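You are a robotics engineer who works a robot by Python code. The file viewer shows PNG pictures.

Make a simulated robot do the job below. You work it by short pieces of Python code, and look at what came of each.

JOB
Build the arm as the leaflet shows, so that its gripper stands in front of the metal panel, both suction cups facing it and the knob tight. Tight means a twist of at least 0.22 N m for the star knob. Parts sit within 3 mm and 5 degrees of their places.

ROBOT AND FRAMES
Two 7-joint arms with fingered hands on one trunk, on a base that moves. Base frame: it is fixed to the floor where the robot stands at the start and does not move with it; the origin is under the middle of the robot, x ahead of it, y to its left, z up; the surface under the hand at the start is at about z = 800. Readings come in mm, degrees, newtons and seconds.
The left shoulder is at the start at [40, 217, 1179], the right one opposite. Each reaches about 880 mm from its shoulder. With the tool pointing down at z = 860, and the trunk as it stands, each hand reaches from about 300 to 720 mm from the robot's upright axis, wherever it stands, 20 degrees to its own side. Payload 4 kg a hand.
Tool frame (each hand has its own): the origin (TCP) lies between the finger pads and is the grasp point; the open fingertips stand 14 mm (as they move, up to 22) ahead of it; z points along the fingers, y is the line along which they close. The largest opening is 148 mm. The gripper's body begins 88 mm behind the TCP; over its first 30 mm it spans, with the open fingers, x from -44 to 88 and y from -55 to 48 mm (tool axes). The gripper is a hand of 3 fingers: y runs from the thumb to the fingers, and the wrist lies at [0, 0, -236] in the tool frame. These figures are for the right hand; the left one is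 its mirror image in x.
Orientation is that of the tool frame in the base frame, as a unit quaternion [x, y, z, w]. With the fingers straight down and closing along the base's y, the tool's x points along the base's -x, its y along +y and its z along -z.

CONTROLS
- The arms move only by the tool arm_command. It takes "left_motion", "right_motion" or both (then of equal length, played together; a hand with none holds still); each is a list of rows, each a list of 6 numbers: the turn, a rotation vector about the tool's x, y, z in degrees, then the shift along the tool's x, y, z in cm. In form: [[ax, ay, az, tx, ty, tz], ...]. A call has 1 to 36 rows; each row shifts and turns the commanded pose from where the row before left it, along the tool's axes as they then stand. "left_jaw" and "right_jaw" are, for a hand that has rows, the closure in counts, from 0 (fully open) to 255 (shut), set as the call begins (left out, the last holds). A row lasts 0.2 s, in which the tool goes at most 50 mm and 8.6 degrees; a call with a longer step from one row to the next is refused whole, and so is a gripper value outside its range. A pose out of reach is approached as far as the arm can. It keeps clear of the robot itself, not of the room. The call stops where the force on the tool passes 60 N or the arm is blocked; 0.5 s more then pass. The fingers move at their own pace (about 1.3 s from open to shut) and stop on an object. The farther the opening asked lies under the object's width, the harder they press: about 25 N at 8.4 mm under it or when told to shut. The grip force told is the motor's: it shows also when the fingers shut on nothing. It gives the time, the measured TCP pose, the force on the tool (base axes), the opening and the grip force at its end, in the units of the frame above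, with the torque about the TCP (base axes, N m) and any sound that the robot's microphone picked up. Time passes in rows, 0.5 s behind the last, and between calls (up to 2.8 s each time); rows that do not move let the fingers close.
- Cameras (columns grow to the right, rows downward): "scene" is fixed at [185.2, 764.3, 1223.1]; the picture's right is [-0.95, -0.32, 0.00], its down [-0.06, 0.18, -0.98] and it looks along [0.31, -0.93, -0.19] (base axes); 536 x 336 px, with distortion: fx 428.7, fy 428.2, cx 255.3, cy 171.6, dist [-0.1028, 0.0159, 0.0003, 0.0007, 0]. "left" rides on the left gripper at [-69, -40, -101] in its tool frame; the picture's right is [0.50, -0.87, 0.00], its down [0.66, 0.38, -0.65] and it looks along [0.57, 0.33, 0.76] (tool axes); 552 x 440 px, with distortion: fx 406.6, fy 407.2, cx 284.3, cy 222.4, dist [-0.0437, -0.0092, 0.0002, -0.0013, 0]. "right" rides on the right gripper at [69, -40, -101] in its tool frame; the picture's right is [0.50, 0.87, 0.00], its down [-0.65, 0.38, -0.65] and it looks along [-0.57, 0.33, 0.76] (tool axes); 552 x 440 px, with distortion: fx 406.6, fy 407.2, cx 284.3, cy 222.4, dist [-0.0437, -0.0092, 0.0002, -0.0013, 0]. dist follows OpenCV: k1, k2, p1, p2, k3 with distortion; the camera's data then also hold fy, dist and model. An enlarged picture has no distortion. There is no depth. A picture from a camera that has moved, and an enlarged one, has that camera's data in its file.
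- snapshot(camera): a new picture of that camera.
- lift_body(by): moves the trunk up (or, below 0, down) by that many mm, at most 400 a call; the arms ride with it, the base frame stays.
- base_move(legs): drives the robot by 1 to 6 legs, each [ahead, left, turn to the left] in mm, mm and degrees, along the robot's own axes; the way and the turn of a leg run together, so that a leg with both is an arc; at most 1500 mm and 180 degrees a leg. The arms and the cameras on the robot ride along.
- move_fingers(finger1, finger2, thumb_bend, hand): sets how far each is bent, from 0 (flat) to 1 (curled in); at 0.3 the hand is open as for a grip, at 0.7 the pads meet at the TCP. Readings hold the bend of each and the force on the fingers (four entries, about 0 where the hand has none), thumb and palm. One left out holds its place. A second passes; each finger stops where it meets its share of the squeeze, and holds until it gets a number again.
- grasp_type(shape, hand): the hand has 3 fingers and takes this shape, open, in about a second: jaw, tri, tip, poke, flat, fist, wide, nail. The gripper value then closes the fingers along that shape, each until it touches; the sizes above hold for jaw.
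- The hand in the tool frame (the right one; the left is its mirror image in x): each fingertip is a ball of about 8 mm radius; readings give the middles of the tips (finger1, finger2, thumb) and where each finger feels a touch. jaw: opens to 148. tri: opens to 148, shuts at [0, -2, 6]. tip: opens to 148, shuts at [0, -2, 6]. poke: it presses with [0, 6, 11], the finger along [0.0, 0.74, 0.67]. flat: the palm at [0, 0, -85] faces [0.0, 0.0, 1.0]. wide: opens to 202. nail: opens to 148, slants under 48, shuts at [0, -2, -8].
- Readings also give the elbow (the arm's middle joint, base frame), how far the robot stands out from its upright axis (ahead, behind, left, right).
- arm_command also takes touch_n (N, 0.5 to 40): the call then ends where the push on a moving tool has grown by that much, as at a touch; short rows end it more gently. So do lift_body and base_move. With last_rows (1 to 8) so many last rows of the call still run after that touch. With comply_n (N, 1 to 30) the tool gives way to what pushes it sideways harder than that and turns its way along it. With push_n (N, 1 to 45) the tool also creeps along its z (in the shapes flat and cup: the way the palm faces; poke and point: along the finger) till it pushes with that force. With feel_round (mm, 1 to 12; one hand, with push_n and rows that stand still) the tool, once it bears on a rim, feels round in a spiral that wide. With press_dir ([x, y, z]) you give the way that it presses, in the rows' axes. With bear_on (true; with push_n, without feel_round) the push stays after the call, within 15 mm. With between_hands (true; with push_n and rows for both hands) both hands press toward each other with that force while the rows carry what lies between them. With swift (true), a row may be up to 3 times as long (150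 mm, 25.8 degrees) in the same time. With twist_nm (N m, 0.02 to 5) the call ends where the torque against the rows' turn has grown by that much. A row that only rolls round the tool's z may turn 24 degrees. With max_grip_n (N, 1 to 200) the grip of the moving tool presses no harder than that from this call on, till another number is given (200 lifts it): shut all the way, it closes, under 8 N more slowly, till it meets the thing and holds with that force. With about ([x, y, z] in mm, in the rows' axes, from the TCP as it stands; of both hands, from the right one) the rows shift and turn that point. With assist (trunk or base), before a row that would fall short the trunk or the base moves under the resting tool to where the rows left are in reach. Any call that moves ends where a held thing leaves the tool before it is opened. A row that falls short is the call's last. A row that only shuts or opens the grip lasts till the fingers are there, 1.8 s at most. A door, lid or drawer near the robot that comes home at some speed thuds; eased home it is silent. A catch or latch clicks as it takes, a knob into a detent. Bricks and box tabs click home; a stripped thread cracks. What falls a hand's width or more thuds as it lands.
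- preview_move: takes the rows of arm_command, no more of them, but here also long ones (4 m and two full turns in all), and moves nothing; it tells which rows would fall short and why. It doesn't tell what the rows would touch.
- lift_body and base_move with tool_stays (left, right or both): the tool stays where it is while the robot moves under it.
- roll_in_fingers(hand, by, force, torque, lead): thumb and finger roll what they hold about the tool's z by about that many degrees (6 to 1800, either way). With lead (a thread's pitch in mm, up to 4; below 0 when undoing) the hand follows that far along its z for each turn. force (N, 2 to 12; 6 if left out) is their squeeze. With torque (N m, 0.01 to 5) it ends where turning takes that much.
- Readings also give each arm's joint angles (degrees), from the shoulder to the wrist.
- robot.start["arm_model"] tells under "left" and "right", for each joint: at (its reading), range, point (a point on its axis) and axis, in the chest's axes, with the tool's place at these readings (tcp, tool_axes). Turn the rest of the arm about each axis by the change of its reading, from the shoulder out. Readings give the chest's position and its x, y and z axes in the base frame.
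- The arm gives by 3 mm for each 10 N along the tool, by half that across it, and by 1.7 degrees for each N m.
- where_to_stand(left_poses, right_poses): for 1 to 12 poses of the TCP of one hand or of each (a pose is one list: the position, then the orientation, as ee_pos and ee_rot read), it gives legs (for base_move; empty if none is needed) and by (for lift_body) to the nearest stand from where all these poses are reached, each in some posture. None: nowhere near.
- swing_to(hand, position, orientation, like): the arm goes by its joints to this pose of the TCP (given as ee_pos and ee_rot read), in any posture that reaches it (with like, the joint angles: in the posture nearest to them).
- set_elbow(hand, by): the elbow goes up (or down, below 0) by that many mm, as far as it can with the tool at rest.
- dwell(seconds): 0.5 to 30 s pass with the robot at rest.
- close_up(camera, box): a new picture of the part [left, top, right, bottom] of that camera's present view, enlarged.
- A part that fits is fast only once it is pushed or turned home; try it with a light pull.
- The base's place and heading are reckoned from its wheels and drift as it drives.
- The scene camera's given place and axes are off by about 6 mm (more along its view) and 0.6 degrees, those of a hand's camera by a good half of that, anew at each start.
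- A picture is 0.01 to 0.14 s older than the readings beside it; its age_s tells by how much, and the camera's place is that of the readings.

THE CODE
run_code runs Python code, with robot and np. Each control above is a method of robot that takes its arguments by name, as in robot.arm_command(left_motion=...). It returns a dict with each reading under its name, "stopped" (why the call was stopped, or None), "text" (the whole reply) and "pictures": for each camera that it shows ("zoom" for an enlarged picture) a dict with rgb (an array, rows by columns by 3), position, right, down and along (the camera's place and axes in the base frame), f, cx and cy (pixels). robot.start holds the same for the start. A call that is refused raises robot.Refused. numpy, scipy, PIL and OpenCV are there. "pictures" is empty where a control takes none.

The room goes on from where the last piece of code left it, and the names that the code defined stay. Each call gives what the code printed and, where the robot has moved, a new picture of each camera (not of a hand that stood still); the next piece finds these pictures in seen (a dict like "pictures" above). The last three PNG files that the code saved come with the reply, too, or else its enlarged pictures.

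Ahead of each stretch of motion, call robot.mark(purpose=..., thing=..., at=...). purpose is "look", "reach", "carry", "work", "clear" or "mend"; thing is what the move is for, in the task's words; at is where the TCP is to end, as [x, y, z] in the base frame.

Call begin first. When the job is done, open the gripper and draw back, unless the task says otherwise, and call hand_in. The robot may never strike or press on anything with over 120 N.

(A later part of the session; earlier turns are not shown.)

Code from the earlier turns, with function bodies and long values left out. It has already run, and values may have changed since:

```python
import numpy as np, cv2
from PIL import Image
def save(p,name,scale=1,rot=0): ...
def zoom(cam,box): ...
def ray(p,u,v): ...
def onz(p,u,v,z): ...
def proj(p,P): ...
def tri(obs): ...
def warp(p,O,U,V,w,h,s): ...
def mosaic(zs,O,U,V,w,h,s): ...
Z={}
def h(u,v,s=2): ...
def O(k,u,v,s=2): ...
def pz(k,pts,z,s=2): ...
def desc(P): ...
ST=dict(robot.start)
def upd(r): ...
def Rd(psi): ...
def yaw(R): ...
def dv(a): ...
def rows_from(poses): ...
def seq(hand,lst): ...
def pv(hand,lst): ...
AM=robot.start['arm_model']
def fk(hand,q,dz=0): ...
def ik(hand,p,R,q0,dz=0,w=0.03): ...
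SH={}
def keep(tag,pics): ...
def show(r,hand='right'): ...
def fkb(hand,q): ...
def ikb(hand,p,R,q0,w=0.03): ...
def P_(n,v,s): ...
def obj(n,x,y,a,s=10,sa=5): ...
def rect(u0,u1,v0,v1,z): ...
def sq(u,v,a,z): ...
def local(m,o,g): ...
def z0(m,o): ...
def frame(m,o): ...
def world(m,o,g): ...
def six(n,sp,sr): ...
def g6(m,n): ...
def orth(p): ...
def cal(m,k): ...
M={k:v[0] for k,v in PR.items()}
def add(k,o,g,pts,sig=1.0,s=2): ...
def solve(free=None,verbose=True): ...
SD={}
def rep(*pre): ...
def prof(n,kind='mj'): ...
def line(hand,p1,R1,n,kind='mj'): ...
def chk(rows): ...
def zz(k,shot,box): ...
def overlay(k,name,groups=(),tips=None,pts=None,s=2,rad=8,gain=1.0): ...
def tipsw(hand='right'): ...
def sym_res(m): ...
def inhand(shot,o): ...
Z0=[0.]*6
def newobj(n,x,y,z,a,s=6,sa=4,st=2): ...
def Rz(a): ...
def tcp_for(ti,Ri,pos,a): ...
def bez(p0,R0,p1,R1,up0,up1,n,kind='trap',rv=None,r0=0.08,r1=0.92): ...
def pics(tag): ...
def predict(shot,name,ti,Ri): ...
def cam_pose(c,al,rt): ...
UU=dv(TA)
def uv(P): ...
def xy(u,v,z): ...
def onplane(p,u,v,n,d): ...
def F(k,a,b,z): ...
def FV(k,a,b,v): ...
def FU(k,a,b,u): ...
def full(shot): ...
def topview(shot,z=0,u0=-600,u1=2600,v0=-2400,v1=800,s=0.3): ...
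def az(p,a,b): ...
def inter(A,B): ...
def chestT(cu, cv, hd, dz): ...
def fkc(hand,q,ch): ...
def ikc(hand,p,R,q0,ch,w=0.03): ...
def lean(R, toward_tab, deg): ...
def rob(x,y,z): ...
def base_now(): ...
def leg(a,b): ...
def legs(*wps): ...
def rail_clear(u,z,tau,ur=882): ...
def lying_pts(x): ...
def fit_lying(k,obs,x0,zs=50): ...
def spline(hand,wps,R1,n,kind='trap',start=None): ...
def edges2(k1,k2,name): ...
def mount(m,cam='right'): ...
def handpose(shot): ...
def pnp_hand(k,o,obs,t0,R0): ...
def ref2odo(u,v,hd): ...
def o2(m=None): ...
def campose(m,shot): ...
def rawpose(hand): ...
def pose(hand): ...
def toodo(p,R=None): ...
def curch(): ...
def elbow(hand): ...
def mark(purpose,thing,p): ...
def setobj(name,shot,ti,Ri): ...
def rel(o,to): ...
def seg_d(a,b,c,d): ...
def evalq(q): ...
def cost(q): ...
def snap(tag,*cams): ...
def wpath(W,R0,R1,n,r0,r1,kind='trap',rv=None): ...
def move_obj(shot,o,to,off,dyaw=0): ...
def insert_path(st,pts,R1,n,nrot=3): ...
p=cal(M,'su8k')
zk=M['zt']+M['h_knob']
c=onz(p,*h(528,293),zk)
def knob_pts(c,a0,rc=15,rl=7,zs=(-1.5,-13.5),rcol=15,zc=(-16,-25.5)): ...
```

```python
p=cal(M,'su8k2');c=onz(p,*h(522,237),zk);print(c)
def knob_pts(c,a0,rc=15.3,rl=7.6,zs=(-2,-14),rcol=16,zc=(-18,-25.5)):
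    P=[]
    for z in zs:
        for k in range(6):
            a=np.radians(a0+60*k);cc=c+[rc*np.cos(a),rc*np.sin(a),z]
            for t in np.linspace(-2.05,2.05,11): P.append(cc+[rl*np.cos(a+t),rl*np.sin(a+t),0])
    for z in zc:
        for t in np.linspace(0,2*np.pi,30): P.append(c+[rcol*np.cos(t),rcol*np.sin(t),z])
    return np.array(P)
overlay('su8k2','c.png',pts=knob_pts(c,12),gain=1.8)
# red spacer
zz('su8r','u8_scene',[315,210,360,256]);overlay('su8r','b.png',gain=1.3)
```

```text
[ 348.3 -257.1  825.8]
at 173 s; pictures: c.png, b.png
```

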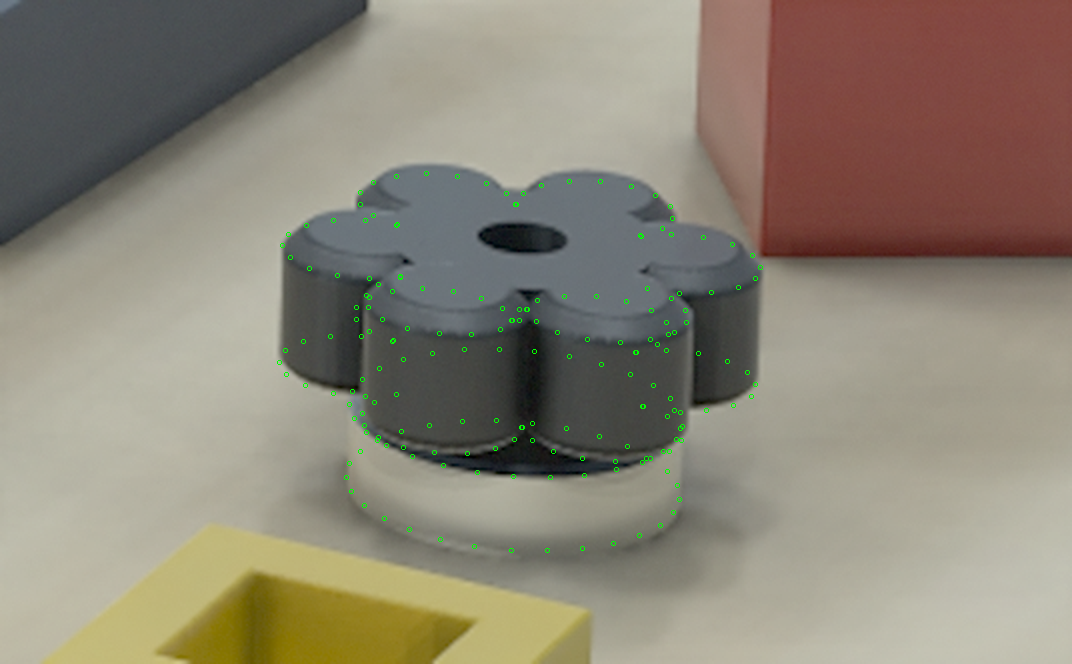

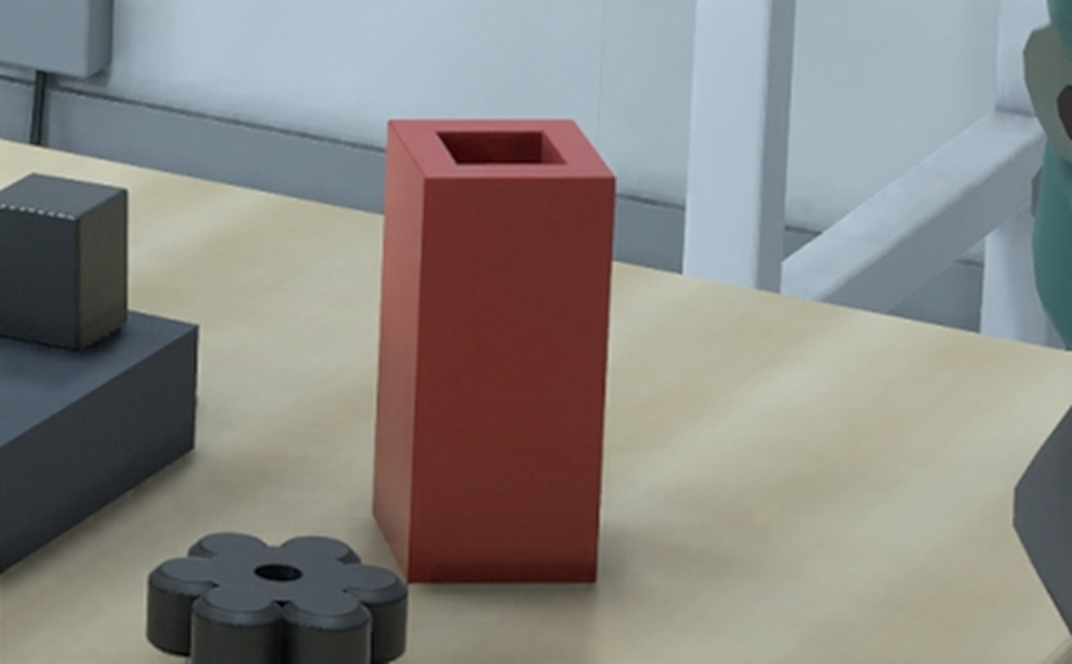

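```python
KC=c.copy()
p=cal(M,'su8r')
RB=[onz(p,*h(*q),M['zt']) for q in [(373,513),(409,581),(597,581)]];print(RB)
RC=(RB[0]+RB[2])/2;print('red',RC,np.linalg.norm((RC-KC)[:2]),np.degrees(np.arctan2(*(RC-KC)[1::-1])))
print('tray',world(M,'tray','top'),[uv(x) for x in world(M,'tray','top')],uv(KC))
print('yel',M['yel_x'],M['yel_y'])
print(ST["right joints allow a turn about the tool's z of"])
print(AM['right']['range'])
print(Z0)
```

```text
[array([ 346.5, -358.3,  800.2]), array([ 334.5, -325.3,  800.2]), array([ 301. , -336.9,  800.2])]
red [ 323.7 -347.6  800.2] 93.74490006689729 -105.19244949181527
tray [[ 386.4 -383.7  826. ]
 [ 459.8 -404.4  826. ]
 [ 533.1 -144.4  826. ]
 [ 459.7 -123.7  826. ]] [array([ 476.1, -264.3,  826. ]), array([ 552.4, -264.3,  826. ]), array([552.3,   5.8, 826. ]), array([476. ,   5.8, 826. ])] [ 405.1 -152.9  825.8]
yel 343.37047489982615 -124.61678452663823
[110.0, -260.0]
[[-66.0, 170.0], [-23.0, 147.0], [-147.0, 147.0], [2.0, 144.0], [-164.0, 164.0], [-164.0, 164.0], [-172.0, 172.0]]
[0.0, 0.0, 0.0, 0.0, 0.0, 0.0]
at 173 s; pictures: none, as the robot has not moved
```

```python
def handpts(p,R,rs):
    # rs: tip radii (f1,f2,thumb); returns points and radii
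    out=[]
    for a,r in zip((30,150,270),rs):
        d=np.array([np.cos(np.radians(a)),np.sin(np.radians(a)),0]);ez=np.array([0,0,1.])
        ch=[38*d-95*ez,(48+0.35*r)*d-42*ez,(24+0.75*r)*d-14*ez,r*d+6*ez]
        for A,B in zip(ch[:-1],ch[1:]):
            for t in np.linspace(0,1,5): out.append(np.r_[p+R.apply(A+(B-A)*t),11])
    out.append(np.r_[p+R.apply([0,0,-125]),48]);out.append(np.r_[p+R.apply([75,-44,-115]),26])
    return np.array(out)
def boxd(P,c,a,hx,hy,z0_,z1_):
    d=Rz(-a).apply(P[:,:3]-np.array([c[0],c[1],(z0_+z1_)/2]));q=np.abs(d)-[hx,hy,(z1_-z0_)/2]
    return np.linalg.norm(np.maximum(q,0),axis=1)+np.minimum(q.max(1),0)-P[:,3]
AT=-15.77;cx0=np.array([M['cross_x'],M['cross_y'],0])
OB={'post':((423.2,17.0),AT,18,18,800,915),'stud':((423.2,17.0),AT,5,5,800,935),'beam':(xy(402.5,241,0),AT,13,92,875,904),'small':(xy(402.5,331.5,0),AT,18,18,875,904),
 'yel':((M['yel_x'],M['yel_y']),M['yel_a'],18,18,800,840),'red':(RC,19,18,18,800,880),'tray':((M['tray_x'],M['tray_y']),AT,38,135,800,826),
 'box':(cx0+1.6*UU,AT,17,14,826,873),'stem':(cx0+4*UU,AT,22.5,17.5,826,848),'bar':(cx0+39.3*UU,AT,12.8,65,826,848),
 'cupA':((M['cupA_x'],M['cupA_y']),AT,10.6,10.6,826,854),'cupB':((M['cupB_x'],M['cupB_y']),AT,10.6,10.6,826,854),
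 'cupAb':(np.array([M['cupA_x'],M['cupA_y'],0])+30*UU,AT,20,15,826,858),'cupBb':(np.array([M['cupB_x'],M['cupB_y'],0])+30*UU,AT,20,15,826,858),
 'panel':(xy(540,335,0),AT,25,115,800,1025),'table':(xy(578,0,0),AT,278,600,700,800.2)}
def clear(path,rs,skip=()):
    res={}
    for n,o in OB.items():
        if n in skip: continue
        d=[boxd(handpts(p,R,rs),*o).min() for p,R in path];i=int(np.argmin(d))
        if d[i]<35: res[n]=(round(float(d[i]),1),i)
    print(res)
p0,R0=pose('right')
PG=np.array([KC[0],KC[1],823.6]);RG=Rd(222)
path=bez(p0,R0,PG,RG,190,230,21,r0=0.2,r1=0.85)
clear(path,(46,46,46));rows=chk(rows_from(path))
print([p.round(0).tolist() for p,_ in path])
print(robot.preview_move(right_motion=[Z0]*3+rows)['text'])
q=np.array(ST['right_joint angles']);ch=curch()
for p,R in path: q,e,_=ikc('right',p,R,q,ch)
print(q.round(0),e)
```

```text
{'post': (19.0, 0), 'stud': (32.4, 4), 'beam': (-4.9, 0), 'small': (24.1, 0), 'red': (15.9, 21), 'tray': (30.6, 21), 'stem': (32.4, 21), 'table': (6.4, 21)}
rows 21 max turn 5.5 max step 34.0
[[453.0, 110.0, 898.0], [453.0, 110.0, 901.0], [453.0, 109.0, 912.0], [452.0, 106.0, 930.0], [449.0, 97.0, 954.0], [444.0, 78.0, 980.0], [436.0, 51.0, 1000.0], [427.0, 21.0, 1012.0], [418.0, -11.0, 1019.0], [409.0, -44.0, 1021.0], [400.0, -76.0, 1018.0], [391.0, -108.0, 1010.0], [382.0, -139.0, 999.0], [374.0, -168.0, 983.0], [366.0, -195.0, 964.0], [360.0, -218.0, 939.0], [354.0, -236.0, 911.0], [351.0, -249.0, 882.0], [349.0, -254.0, 857.0], [348.0, -257.0, 838.0], [348.0, -257.0, 827.0], [348.0, -257.0, 824.0]]
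every row is in reach
right fingertips at the last pose, as now bent (base frame): [[409.0, -299.0, 816.0], [370.0, -250.0, 816.0], [417.0, -253.0, 814.0]]
[  73.   87. -102.  139. -138.   86.    7.] 0.00032158742464288956
at 173 s; pictures: scene
```

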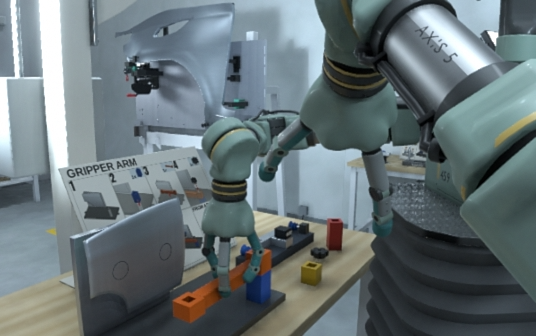

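```python
mark('clear','beam',p0)
r=show(robot.arm_command(right_motion=[Z0],right_jaw=124))
print(ST['right_bend'])
```

```text
stopped None | t 174.7 | pos [452.6 110.3 896.9] yaw 163.93 zaxis [  44.2  -25.9 -998.7] F [0.1, -0.2, -0.5] T [-0.01, -0.01, 0.01]
  gap 79.3 grip 0.0 ff [0.0, 0.1, 0.0, 0.0, 0.1, 0.0] tips [[42.0, 23.7, 5.3], [-43.4, 24.6, 5.9], [0.0, -46.2, 5.6]] q [81.4, 21.1, -85.4, 102.9, -139.2, 116.9, 76.4]
   left_mean force : [-0.01, 0.07, 0.0]
   right_mean force : [0.31, -0.34, 0.53]
   right joints allow a turn about the tool's z of : [110.0, -260.0]
[0.48, 0.48, 0.49]
at 175 s; pictures: scene, right
```

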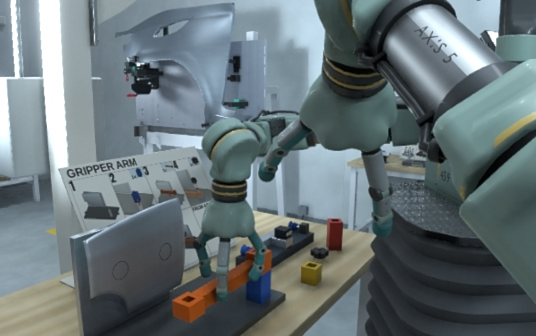

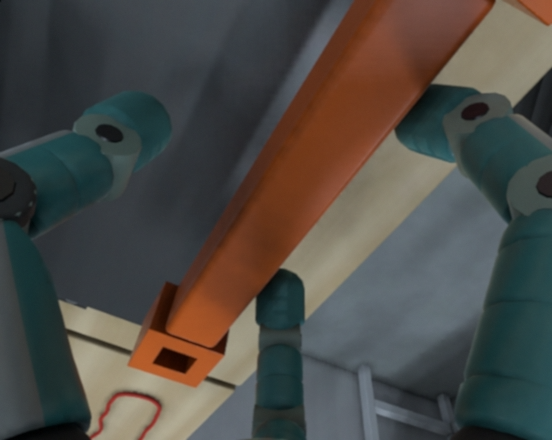

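```python
p0,R0=pose('right')
PG=np.array([KC[0],KC[1],824.6])
path=bez(p0,R0,PG,RG,190,230,21,r0=0.2,r1=0.85)
mark('reach','star knob',PG)
r=show(robot.arm_command(right_motion=chk(rows_from(path))))
snap('u9','scene','right','left')
zz('ru9','u9_right',[150,60,400,260]);overlay('ru9','a.png',pts=knob_pts(KC,12),tips=tipsw(),gain=1.5)
zz('su9','u9_scene',[285,215,355,280]);overlay('su9','b.png',pts=knob_pts(KC,12),tips=tipsw(),gain=1.5)
```

```text
rows 21 max turn 5.5 max step 34.0
stopped None | t 179.9 | pos [ 349.3 -256.4  823.7] yaw 221.85 zaxis [   -6.7     4.9 -1000. ] F [-0.4, 0.5, 0.4] T [-0.04, -0.02, 0.03]
  gap 76.6 grip 0.0 ff [0.1, 0.1, 0.0, 0.0, 0.0, 0.0] tips [[39.8, 23.1, 7.0], [-39.2, 23.2, 5.6], [0.0, -46.2, 5.6]] q [71.3, 86.4, -99.1, 139.4, -137.6, 86.9, 7.7]
   right joints allow a turn about the tool's z of : [160.0, -180.0]
at 180 s; pictures: scene, right, a.png, b.png
```

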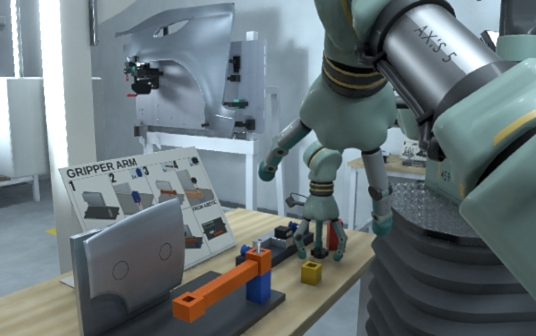

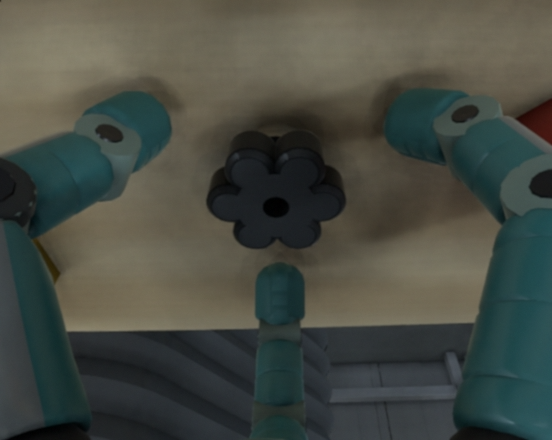

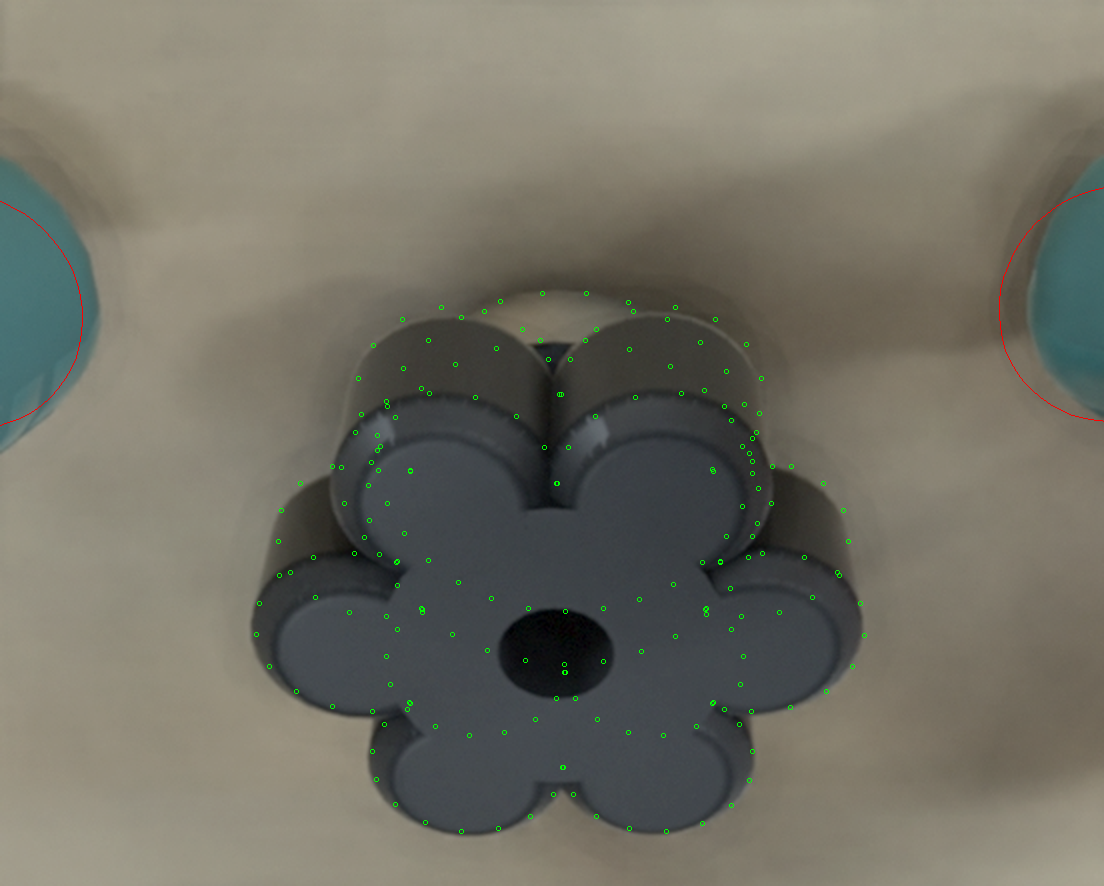

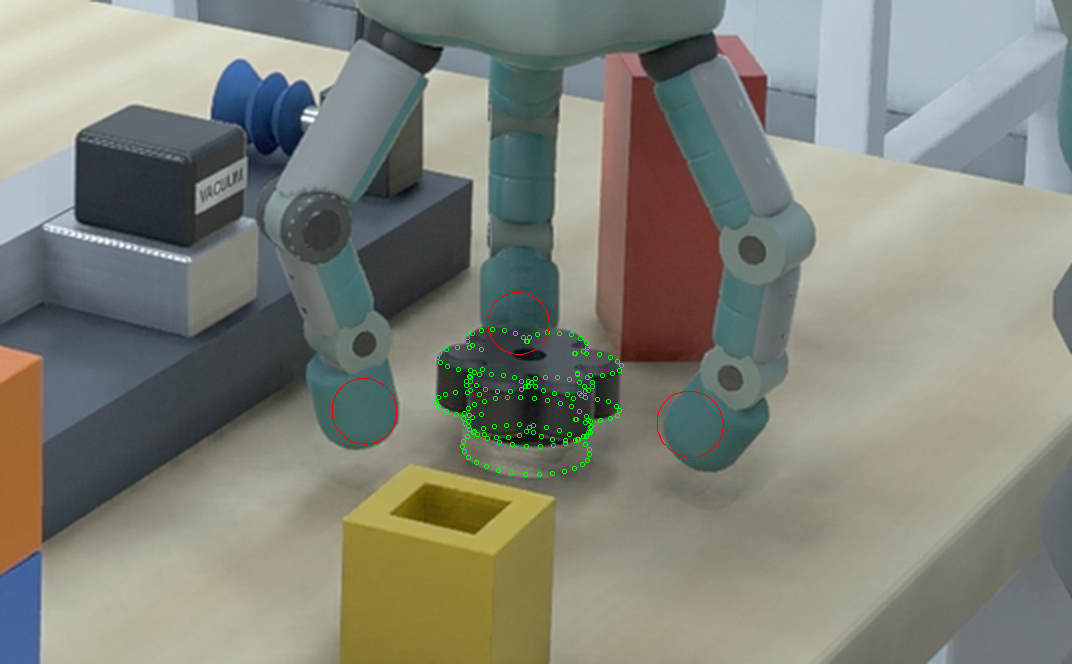

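```python
r=show(robot.arm_command(right_motion=[Z0],right_jaw=255,max_grip_n=12))
print(ST['right_bend'],ST.get('right_touch'))
snap('u10','scene','right')
zz('ru10','u10_right',[150,90,400,290]);overlay('ru10','a.png',pts=knob_pts(KC,12),tips=tipsw(),gain=1.5)
zz('su10','u10_scene',[295,230,345,272]);overlay('su10','b.png',tips=tipsw(),gain=1.5)
```

```text
stopped None | t 181.9 | pos [ 349.3 -256.5  823.4] yaw 221.85 zaxis [   -6.7     4.9 -1000. ] F [-0.7, -0.3, 0.3] T [-0.02, 0.01, -0.01]
  gap 34.8 grip 10.0 ff [6.8, 8.0, 0.0, 0.1, 7.5, 0.0] tips [[22.1, 12.1, 5.7], [-21.2, 11.4, 6.2], [0.3, -25.0, 5.9]] q [71.3, 86.3, -99.1, 139.4, -137.6, 86.8, 7.7]
   left_mean force : [-0.02, -0.12, 0.0]
   right_mean force : [-0.09, 0.11, 0.28]
   right_touch : [[16.8, 10.5, 5.6], [-16.5, 9.6, 6.2], [-0.1, -19.1, 5.0]]
   right joints allow a turn about the tool's z of : [160.0, -180.0]
[0.61, 0.61, 0.6] [[16.8, 10.5, 5.6], [-16.5, 9.6, 6.2], [-0.1, -19.1, 5.0]]
at 182 s; pictures: scene, right, a.png, b.png
```

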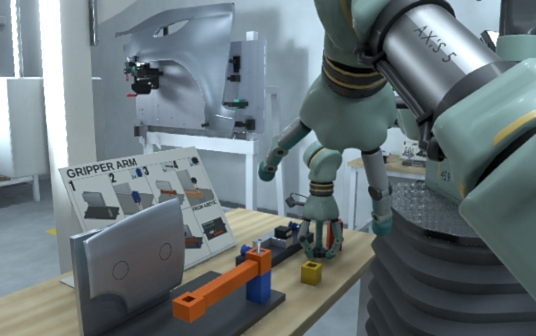

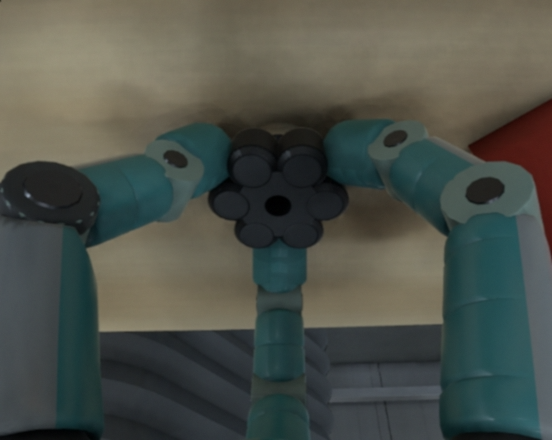

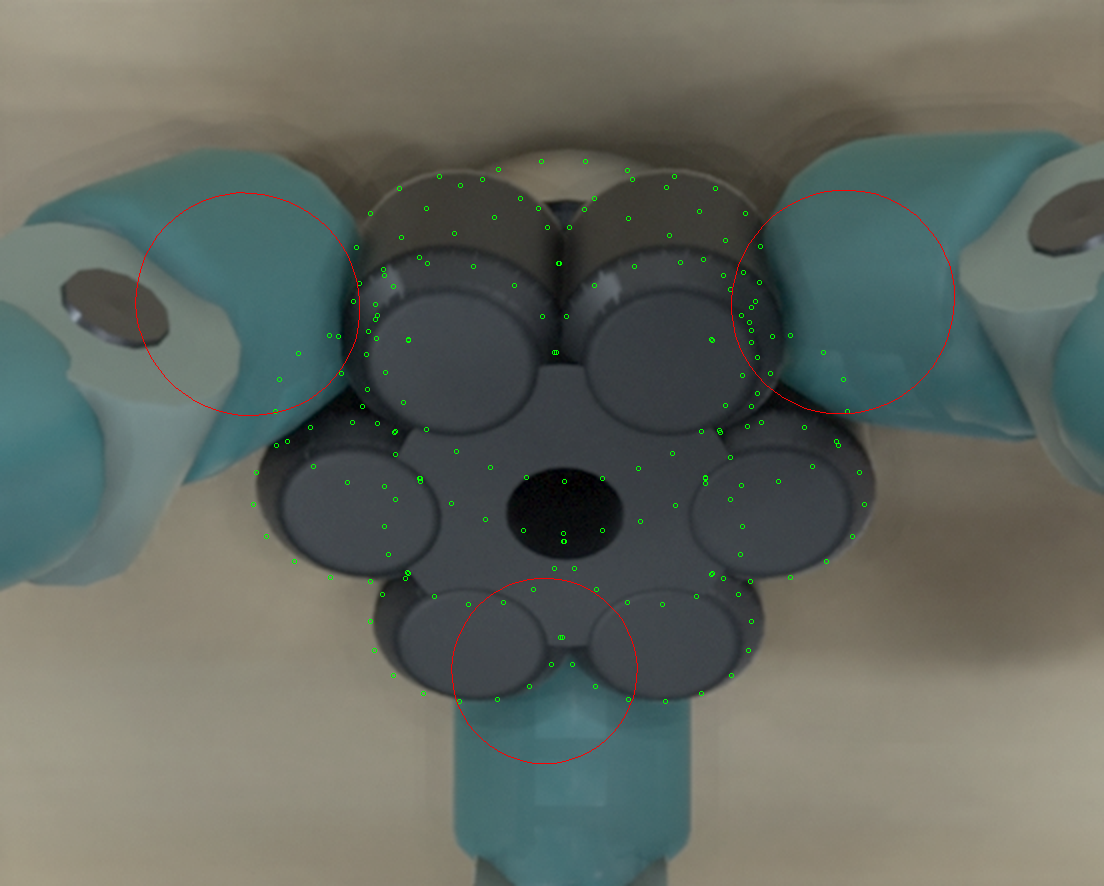

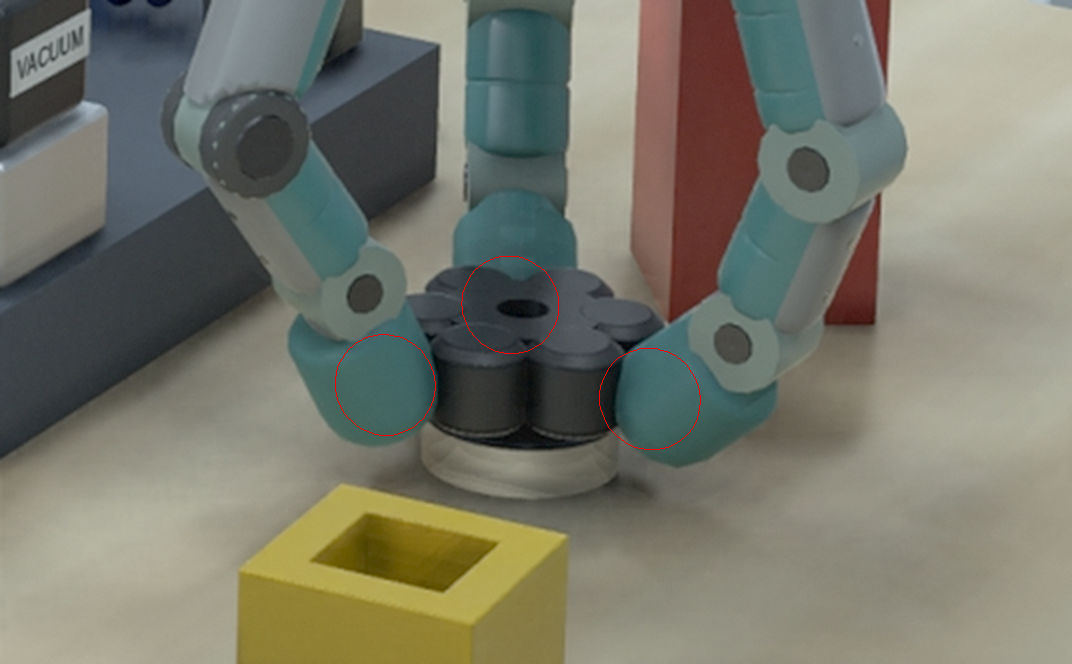

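```python
p0,R0=pose('right')
PS=np.array([M['post_x'],M['post_y'],0.]);ZSTUD=M['zt']+M['h_plate']+M['h_stud'];print(PS,ZSTUD)
PH=PS+[0,0,ZSTUD+23.2+9]
def rv_to(R0,psi1,psi0):
    # rotation vector going the stated way round
    rv=(Rd(psi1)*R0.inv()).as_rotvec();want=np.radians(psi1-psi0)
    if abs(rv[2]-want)>1: n=np.linalg.norm(rv);rv=rv*(1-2*np.pi/n)
    return rv
for psi in (342,402):
    path=bez(p0,R0,PH,Rd(psi),200,70,24,rv=rv_to(R0,psi,222),r0=0.17,r1=0.97)
    rows=chk(rows_from(path));clear(path,(25,25,25))
    print(psi,robot.preview_move(right_motion=rows+[[0,0,20,0,0,0]]*12)['text'][:900])
    q=np.array(ST['right_joint angles']);ch=curch()
    for p,R in path: q,e,_=ikc('right',p,R,q,ch)
    print(q.round(0),e)
```

```text
[423.2  17.    0. ] 933.8279561087779
rows 24 max turn 8.0 max step 21.4
{'post': (34.1, 24), 'stud': (19.9, 24), 'red': (18.1, 0), 'table': (6.0, 0)}
342 every row is in reach
right fingertips at the last pose, as now bent (base frame): [[475.0, 15.0, 960.0], [518.0, 20.0, 960.0], [502.0, -19.0, 960.0]]
[  98.   37.  -95.  119. -118.  105.  -95.] 6.894848015842827e-05
rows 24 max turn 12.0 max step 21.4
{'post': (34.1, 24), 'stud': (19.9, 24), 'red': (18.1, 0), 'table': (6.0, 0)}
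402 every row is in reach
right fingertips at the last pose, as now bent (base frame): [[479.0, -10.0, 960.0], [495.0, 30.0, 960.0], [521.0, -4.0, 961.0]]
[ 101.   36.  -99.  119. -115.  101. -153.] 7.23092856942247e-05
at 182 s; pictures: scene
```

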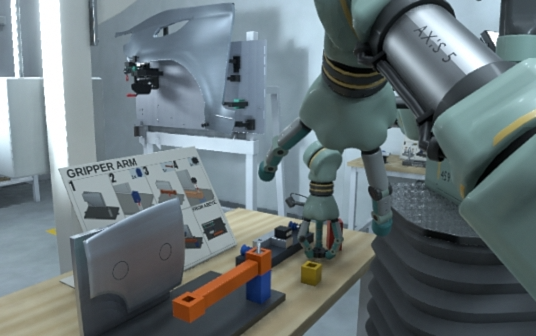

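```python
path=bez(p0,R0,PH,Rd(348),200,70,24,rv=rv_to(R0,348,222),r0=0.14,r1=0.98)
rows=chk(rows_from(path))
mark('carry','star knob',PH)
r=show(robot.arm_command(right_motion=rows))
print(ST['right_bend'],ST.get('right_touch'))
snap('u11','scene','right','left')
zz('su11','u11_scene',[230,205,290,275]);overlay('su11','a.png',[('post','stud'),('beam.3','ttop')],gain=1.4)
zz('lu11','u11_left',[170,45,280,135]);overlay('lu11','b.png',[('post','stud'),('beam.3','ttop')],gain=1.0)
zz('ru11','u11_right',[170,40,390,270]);overlay('ru11','c.png',[('post','stud'),('beam.3','ttop'),('beam.3','thole')],gain=1.5)
```

```text
rows 24 max turn 8.0 max step 21.4
stopped None | t 187.6 | pos [422.4  17.9 967.3] yaw 348.11 zaxis [    7.     -1.9 -1000. ] F [-0.4, -0.7, -0.7] T [0.0, -0.02, 0.04]
  gap 33.9 grip 12.0 ff [10.6, 10.8, 0.0, 0.1, 12.1, 0.0] tips [[20.4, 12.5, 5.4], [-21.2, 11.4, 6.2], [0.1, -23.9, 6.5]] q [98.0, 36.4, -94.3, 120.7, -118.2, 105.8, -99.1]
   right_touch : [[16.7, 9.2, 6.7], [-16.4, 8.6, 5.6], [-0.1, -19.8, 5.9]]
   right joints allow a turn about the tool's z of : [300.0, -80.0]
[0.61, 0.61, 0.61] [[16.7, 9.2, 6.7], [-16.4, 8.6, 5.6], [-0.1, -19.8, 5.9]]
at 188 s; pictures: scene, right, a.png, b.png, c.png
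```

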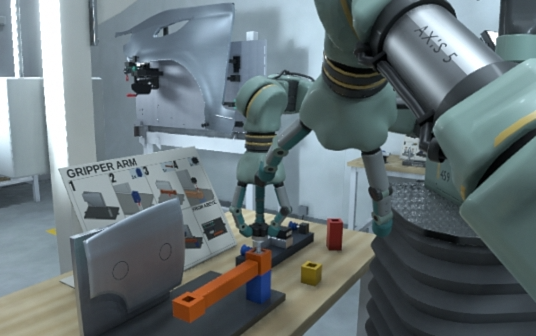

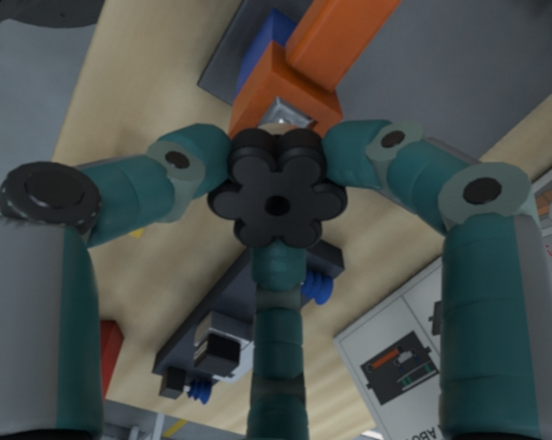

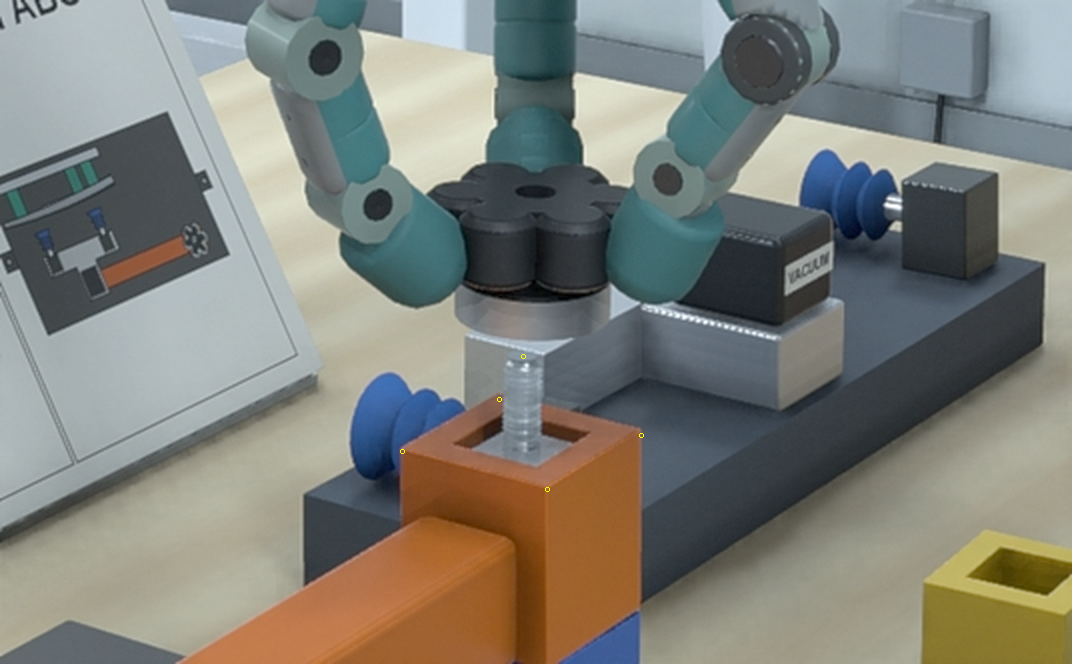

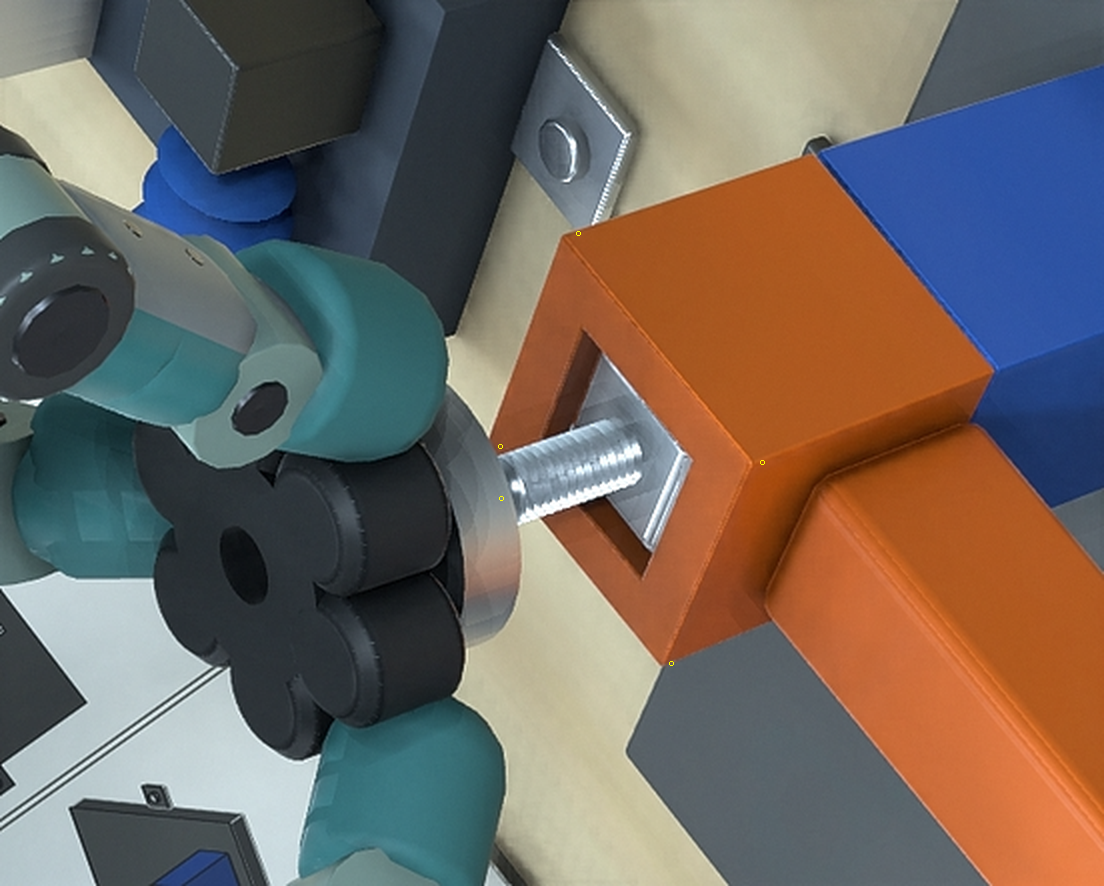

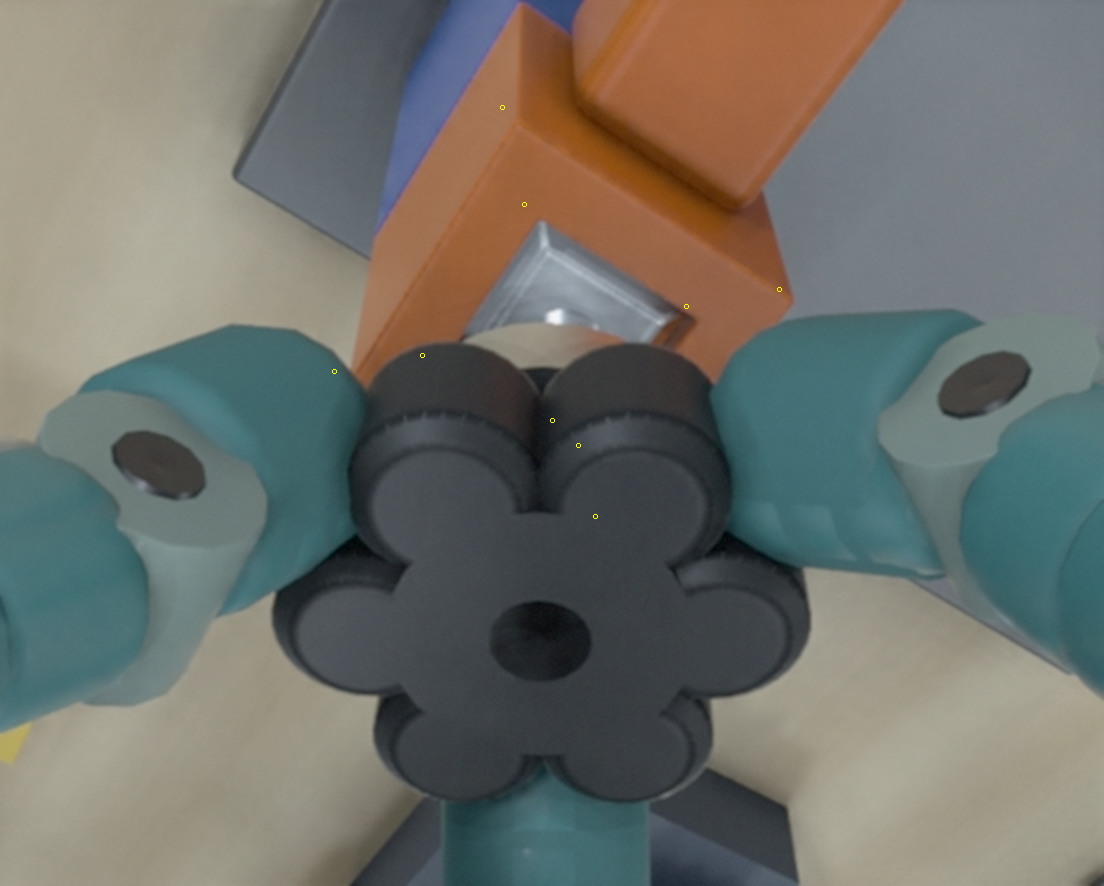

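```python
newobj('knob.1',422.4,17.9,944,0,s=4,sa=0.01,st=0.01)
add('su11','beam.3','ttop',[(402,447),(547,482),(641,430)],1.0)
add('su11','post','stud',[(523,357)],1.0)
add('lu11','beam.3','ttop',[(565,236),(752,463),(662,667)],1.0)
add('lu11','beam.3','tbot',[(808,156),(993,372)],1.0)
add('lu11','beam.3','thole',[(584,329),(692,460),(643,578)],1.0)
add('ru11','beam.3','ttop',[(521,124),(794,298)],1.0)
add('ru11','beam.3','thole',[(543,220),(696,317)],1.0)
add('su11','knob.1','c',[(535,191)],0.7);add('lu11','knob.1','c',[(244,565)],0.7);add('ru11','knob.1','c',[(540,641)],0.7)
fr=lambda n:n.startswith(('u11_','beam.3','knob.1'))
solve(free=fr,verbose=False)
rel('beam.3','post');rel('knob.1','post');print({k:(round(M[k],2),round(SD[k],2)) for k in M if fr(k)})
kt=world(M,'knob.1','c')[0];print(kt,inhand('u11_right','knob.1')[0],handpose('u11_right')[0])
a0=12+126
overlay('su11','a.png',[('post','stud'),('beam.3','ttop')],pts=knob_pts(kt,a0),gain=1.4)
overlay('lu11','b.png',[('post','stud'),('beam.3','ttop'),('post','top')],pts=knob_pts(kt,a0),gain=1.2)
overlay('ru11','c.png',[('post','stud'),('beam.3','ttop'),('beam.3','thole'),('post','top')],pts=knob_pts(kt,a0),gain=1.5)
```

```text
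beam.3 in post [ 1.3 -1.7 60. ] rot [-0.68, 0.7, 90.29]
knob.1 in post [ -1.4  -1.9 127.8] rot [0.0, -0.0, 15.81]
{'beam.3_x': (np.float64(424.0), np.float64(0.34)), 'beam.3_y': (np.float64(15.01), np.float64(0.59)), 'beam.3_z': (np.float64(875.81), np.float64(0.34)), 'beam.3_a': (np.float64(74.49), np.float64(0.29)), 'beam.3_rx': (np.float64(0.01), np.float64(0.36)), 'beam.3_ry': (np.float64(0.88), np.float64(0.31)), 'knob.1_x': (np.float64(421.37), np.float64(0.29)), 'knob.1_y': (np.float64(15.59), np.float64(0.64)), 'knob.1_z': (np.float64(943.58), np.float64(0.34)), 'knob.1_a': (np.float64(-0.0), np.float64(0.01)), 'knob.1_rx': (np.float64(0.0), np.float64(0.01)), 'knob.1_ry': (np.float64(-0.0), np.float64(0.01)), 'u11_left_p0': (np.float64(0.01), np.float64(0.41)), 'u11_left_r0': (np.float64(0.0), np.float64(0.05)), 'u11_left_p1': (np.float64(0.02), np.float64(0.42)), 'u11_left_r1': (np.float64(0.01), np.float64(0.05)), 'u11_left_p2': (np.float64(0.0), np.float64(0.47)), 'u11_left_r2': (np.float64(0.0), np.float64(0.08)), 'u11_right_p0': (np.float64(-1.02), np.float64(0.25)), 'u11_right_r0': (np.float64(-0.02), np.float64(0.08)), 'u11_right_p1': (np.float64(0.32), np.float64(0.38)), 'u11_right_r1': (np.float64(-0.07), np.float64(0.07)), 'u11_right_p2': (np.float64(-0.31), np.float64(0.46)), 'u11_right_r2': (np.float64(-0.01), np.float64(0.08))}
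[421.4  15.6 969.1] [-0.2 -0.5 23.4] [421.8  15.8 967. ]
at 188 s; pictures: a.png, b.png, c.png
```

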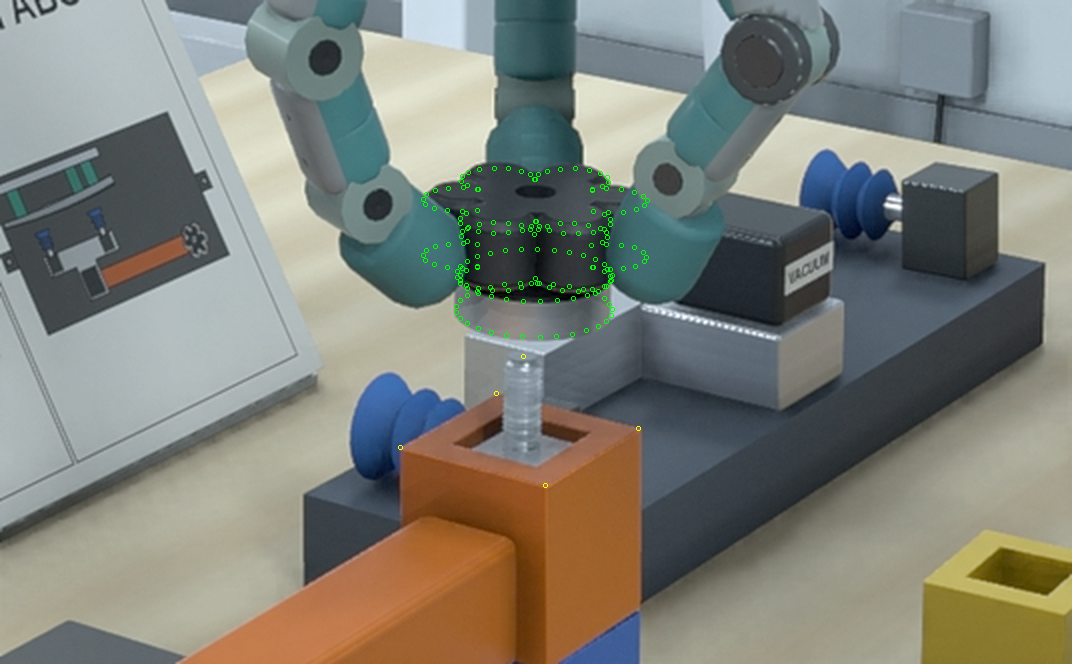

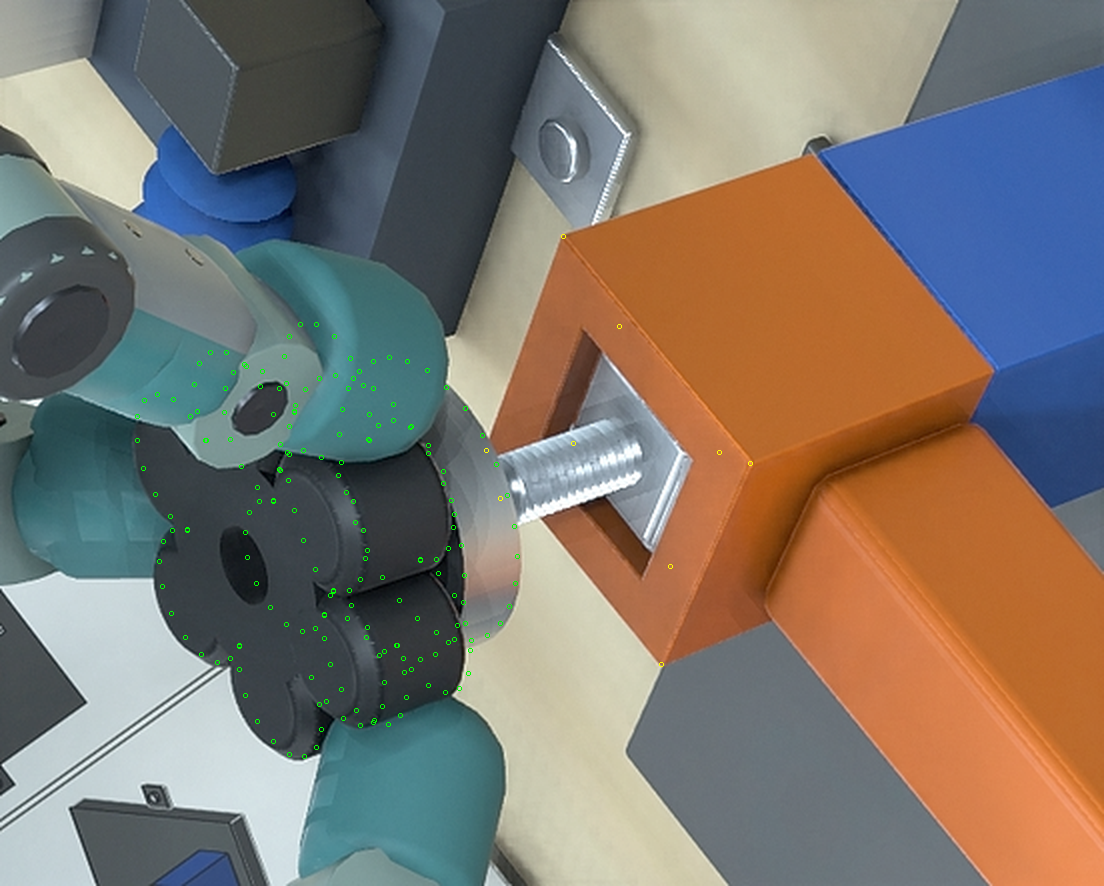

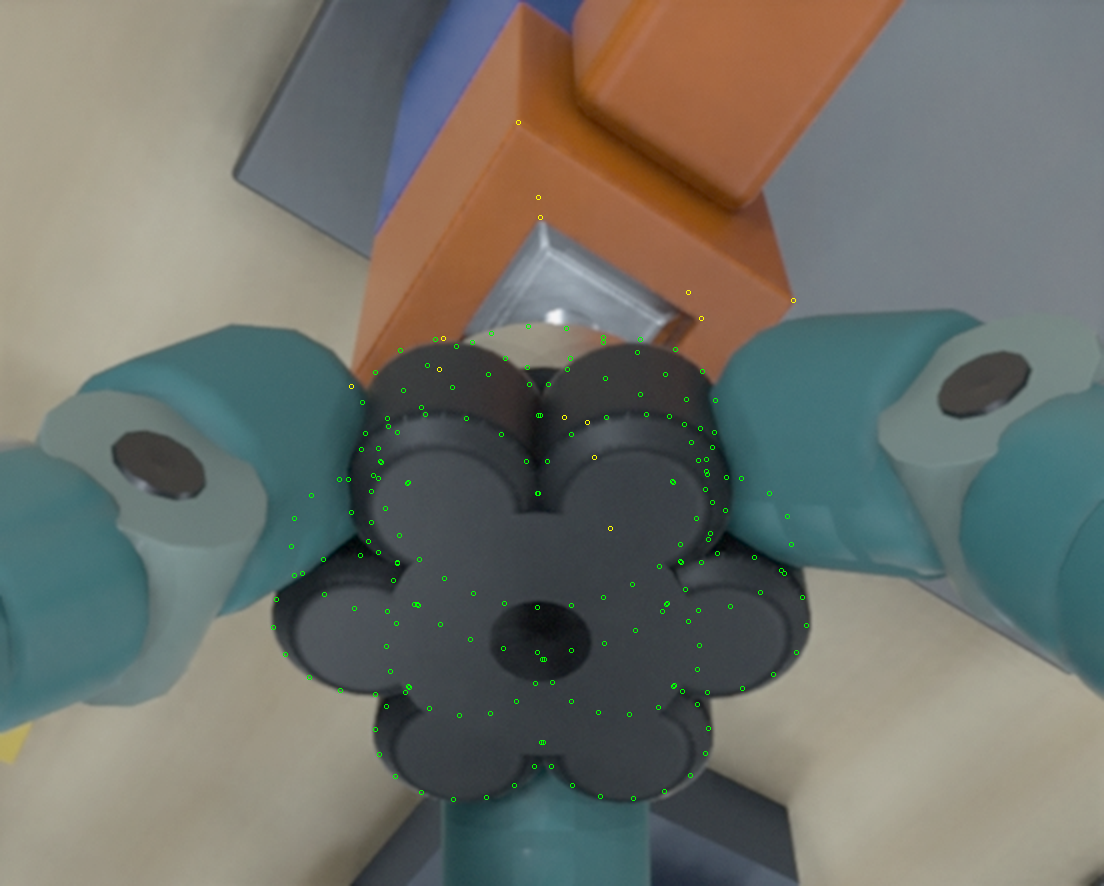

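```python
zz('lu11b','u11_left',[225,10,325,110]);overlay('lu11b','a.png',[('post','ptop'),('post','pbot'),('blue.7','bot'),('blue.7','top'),('post','stud')],gain=1.2)
zz('lu11c','u11_left',[215,70,265,110]);overlay('lu11c','b.png',[('post','top'),('post','stud')],pts=[PS+[0,0,z] for z in np.arange(912,936,4)],gain=0.9)
```

```text
at 188 s; pictures: a.png, b.png
```

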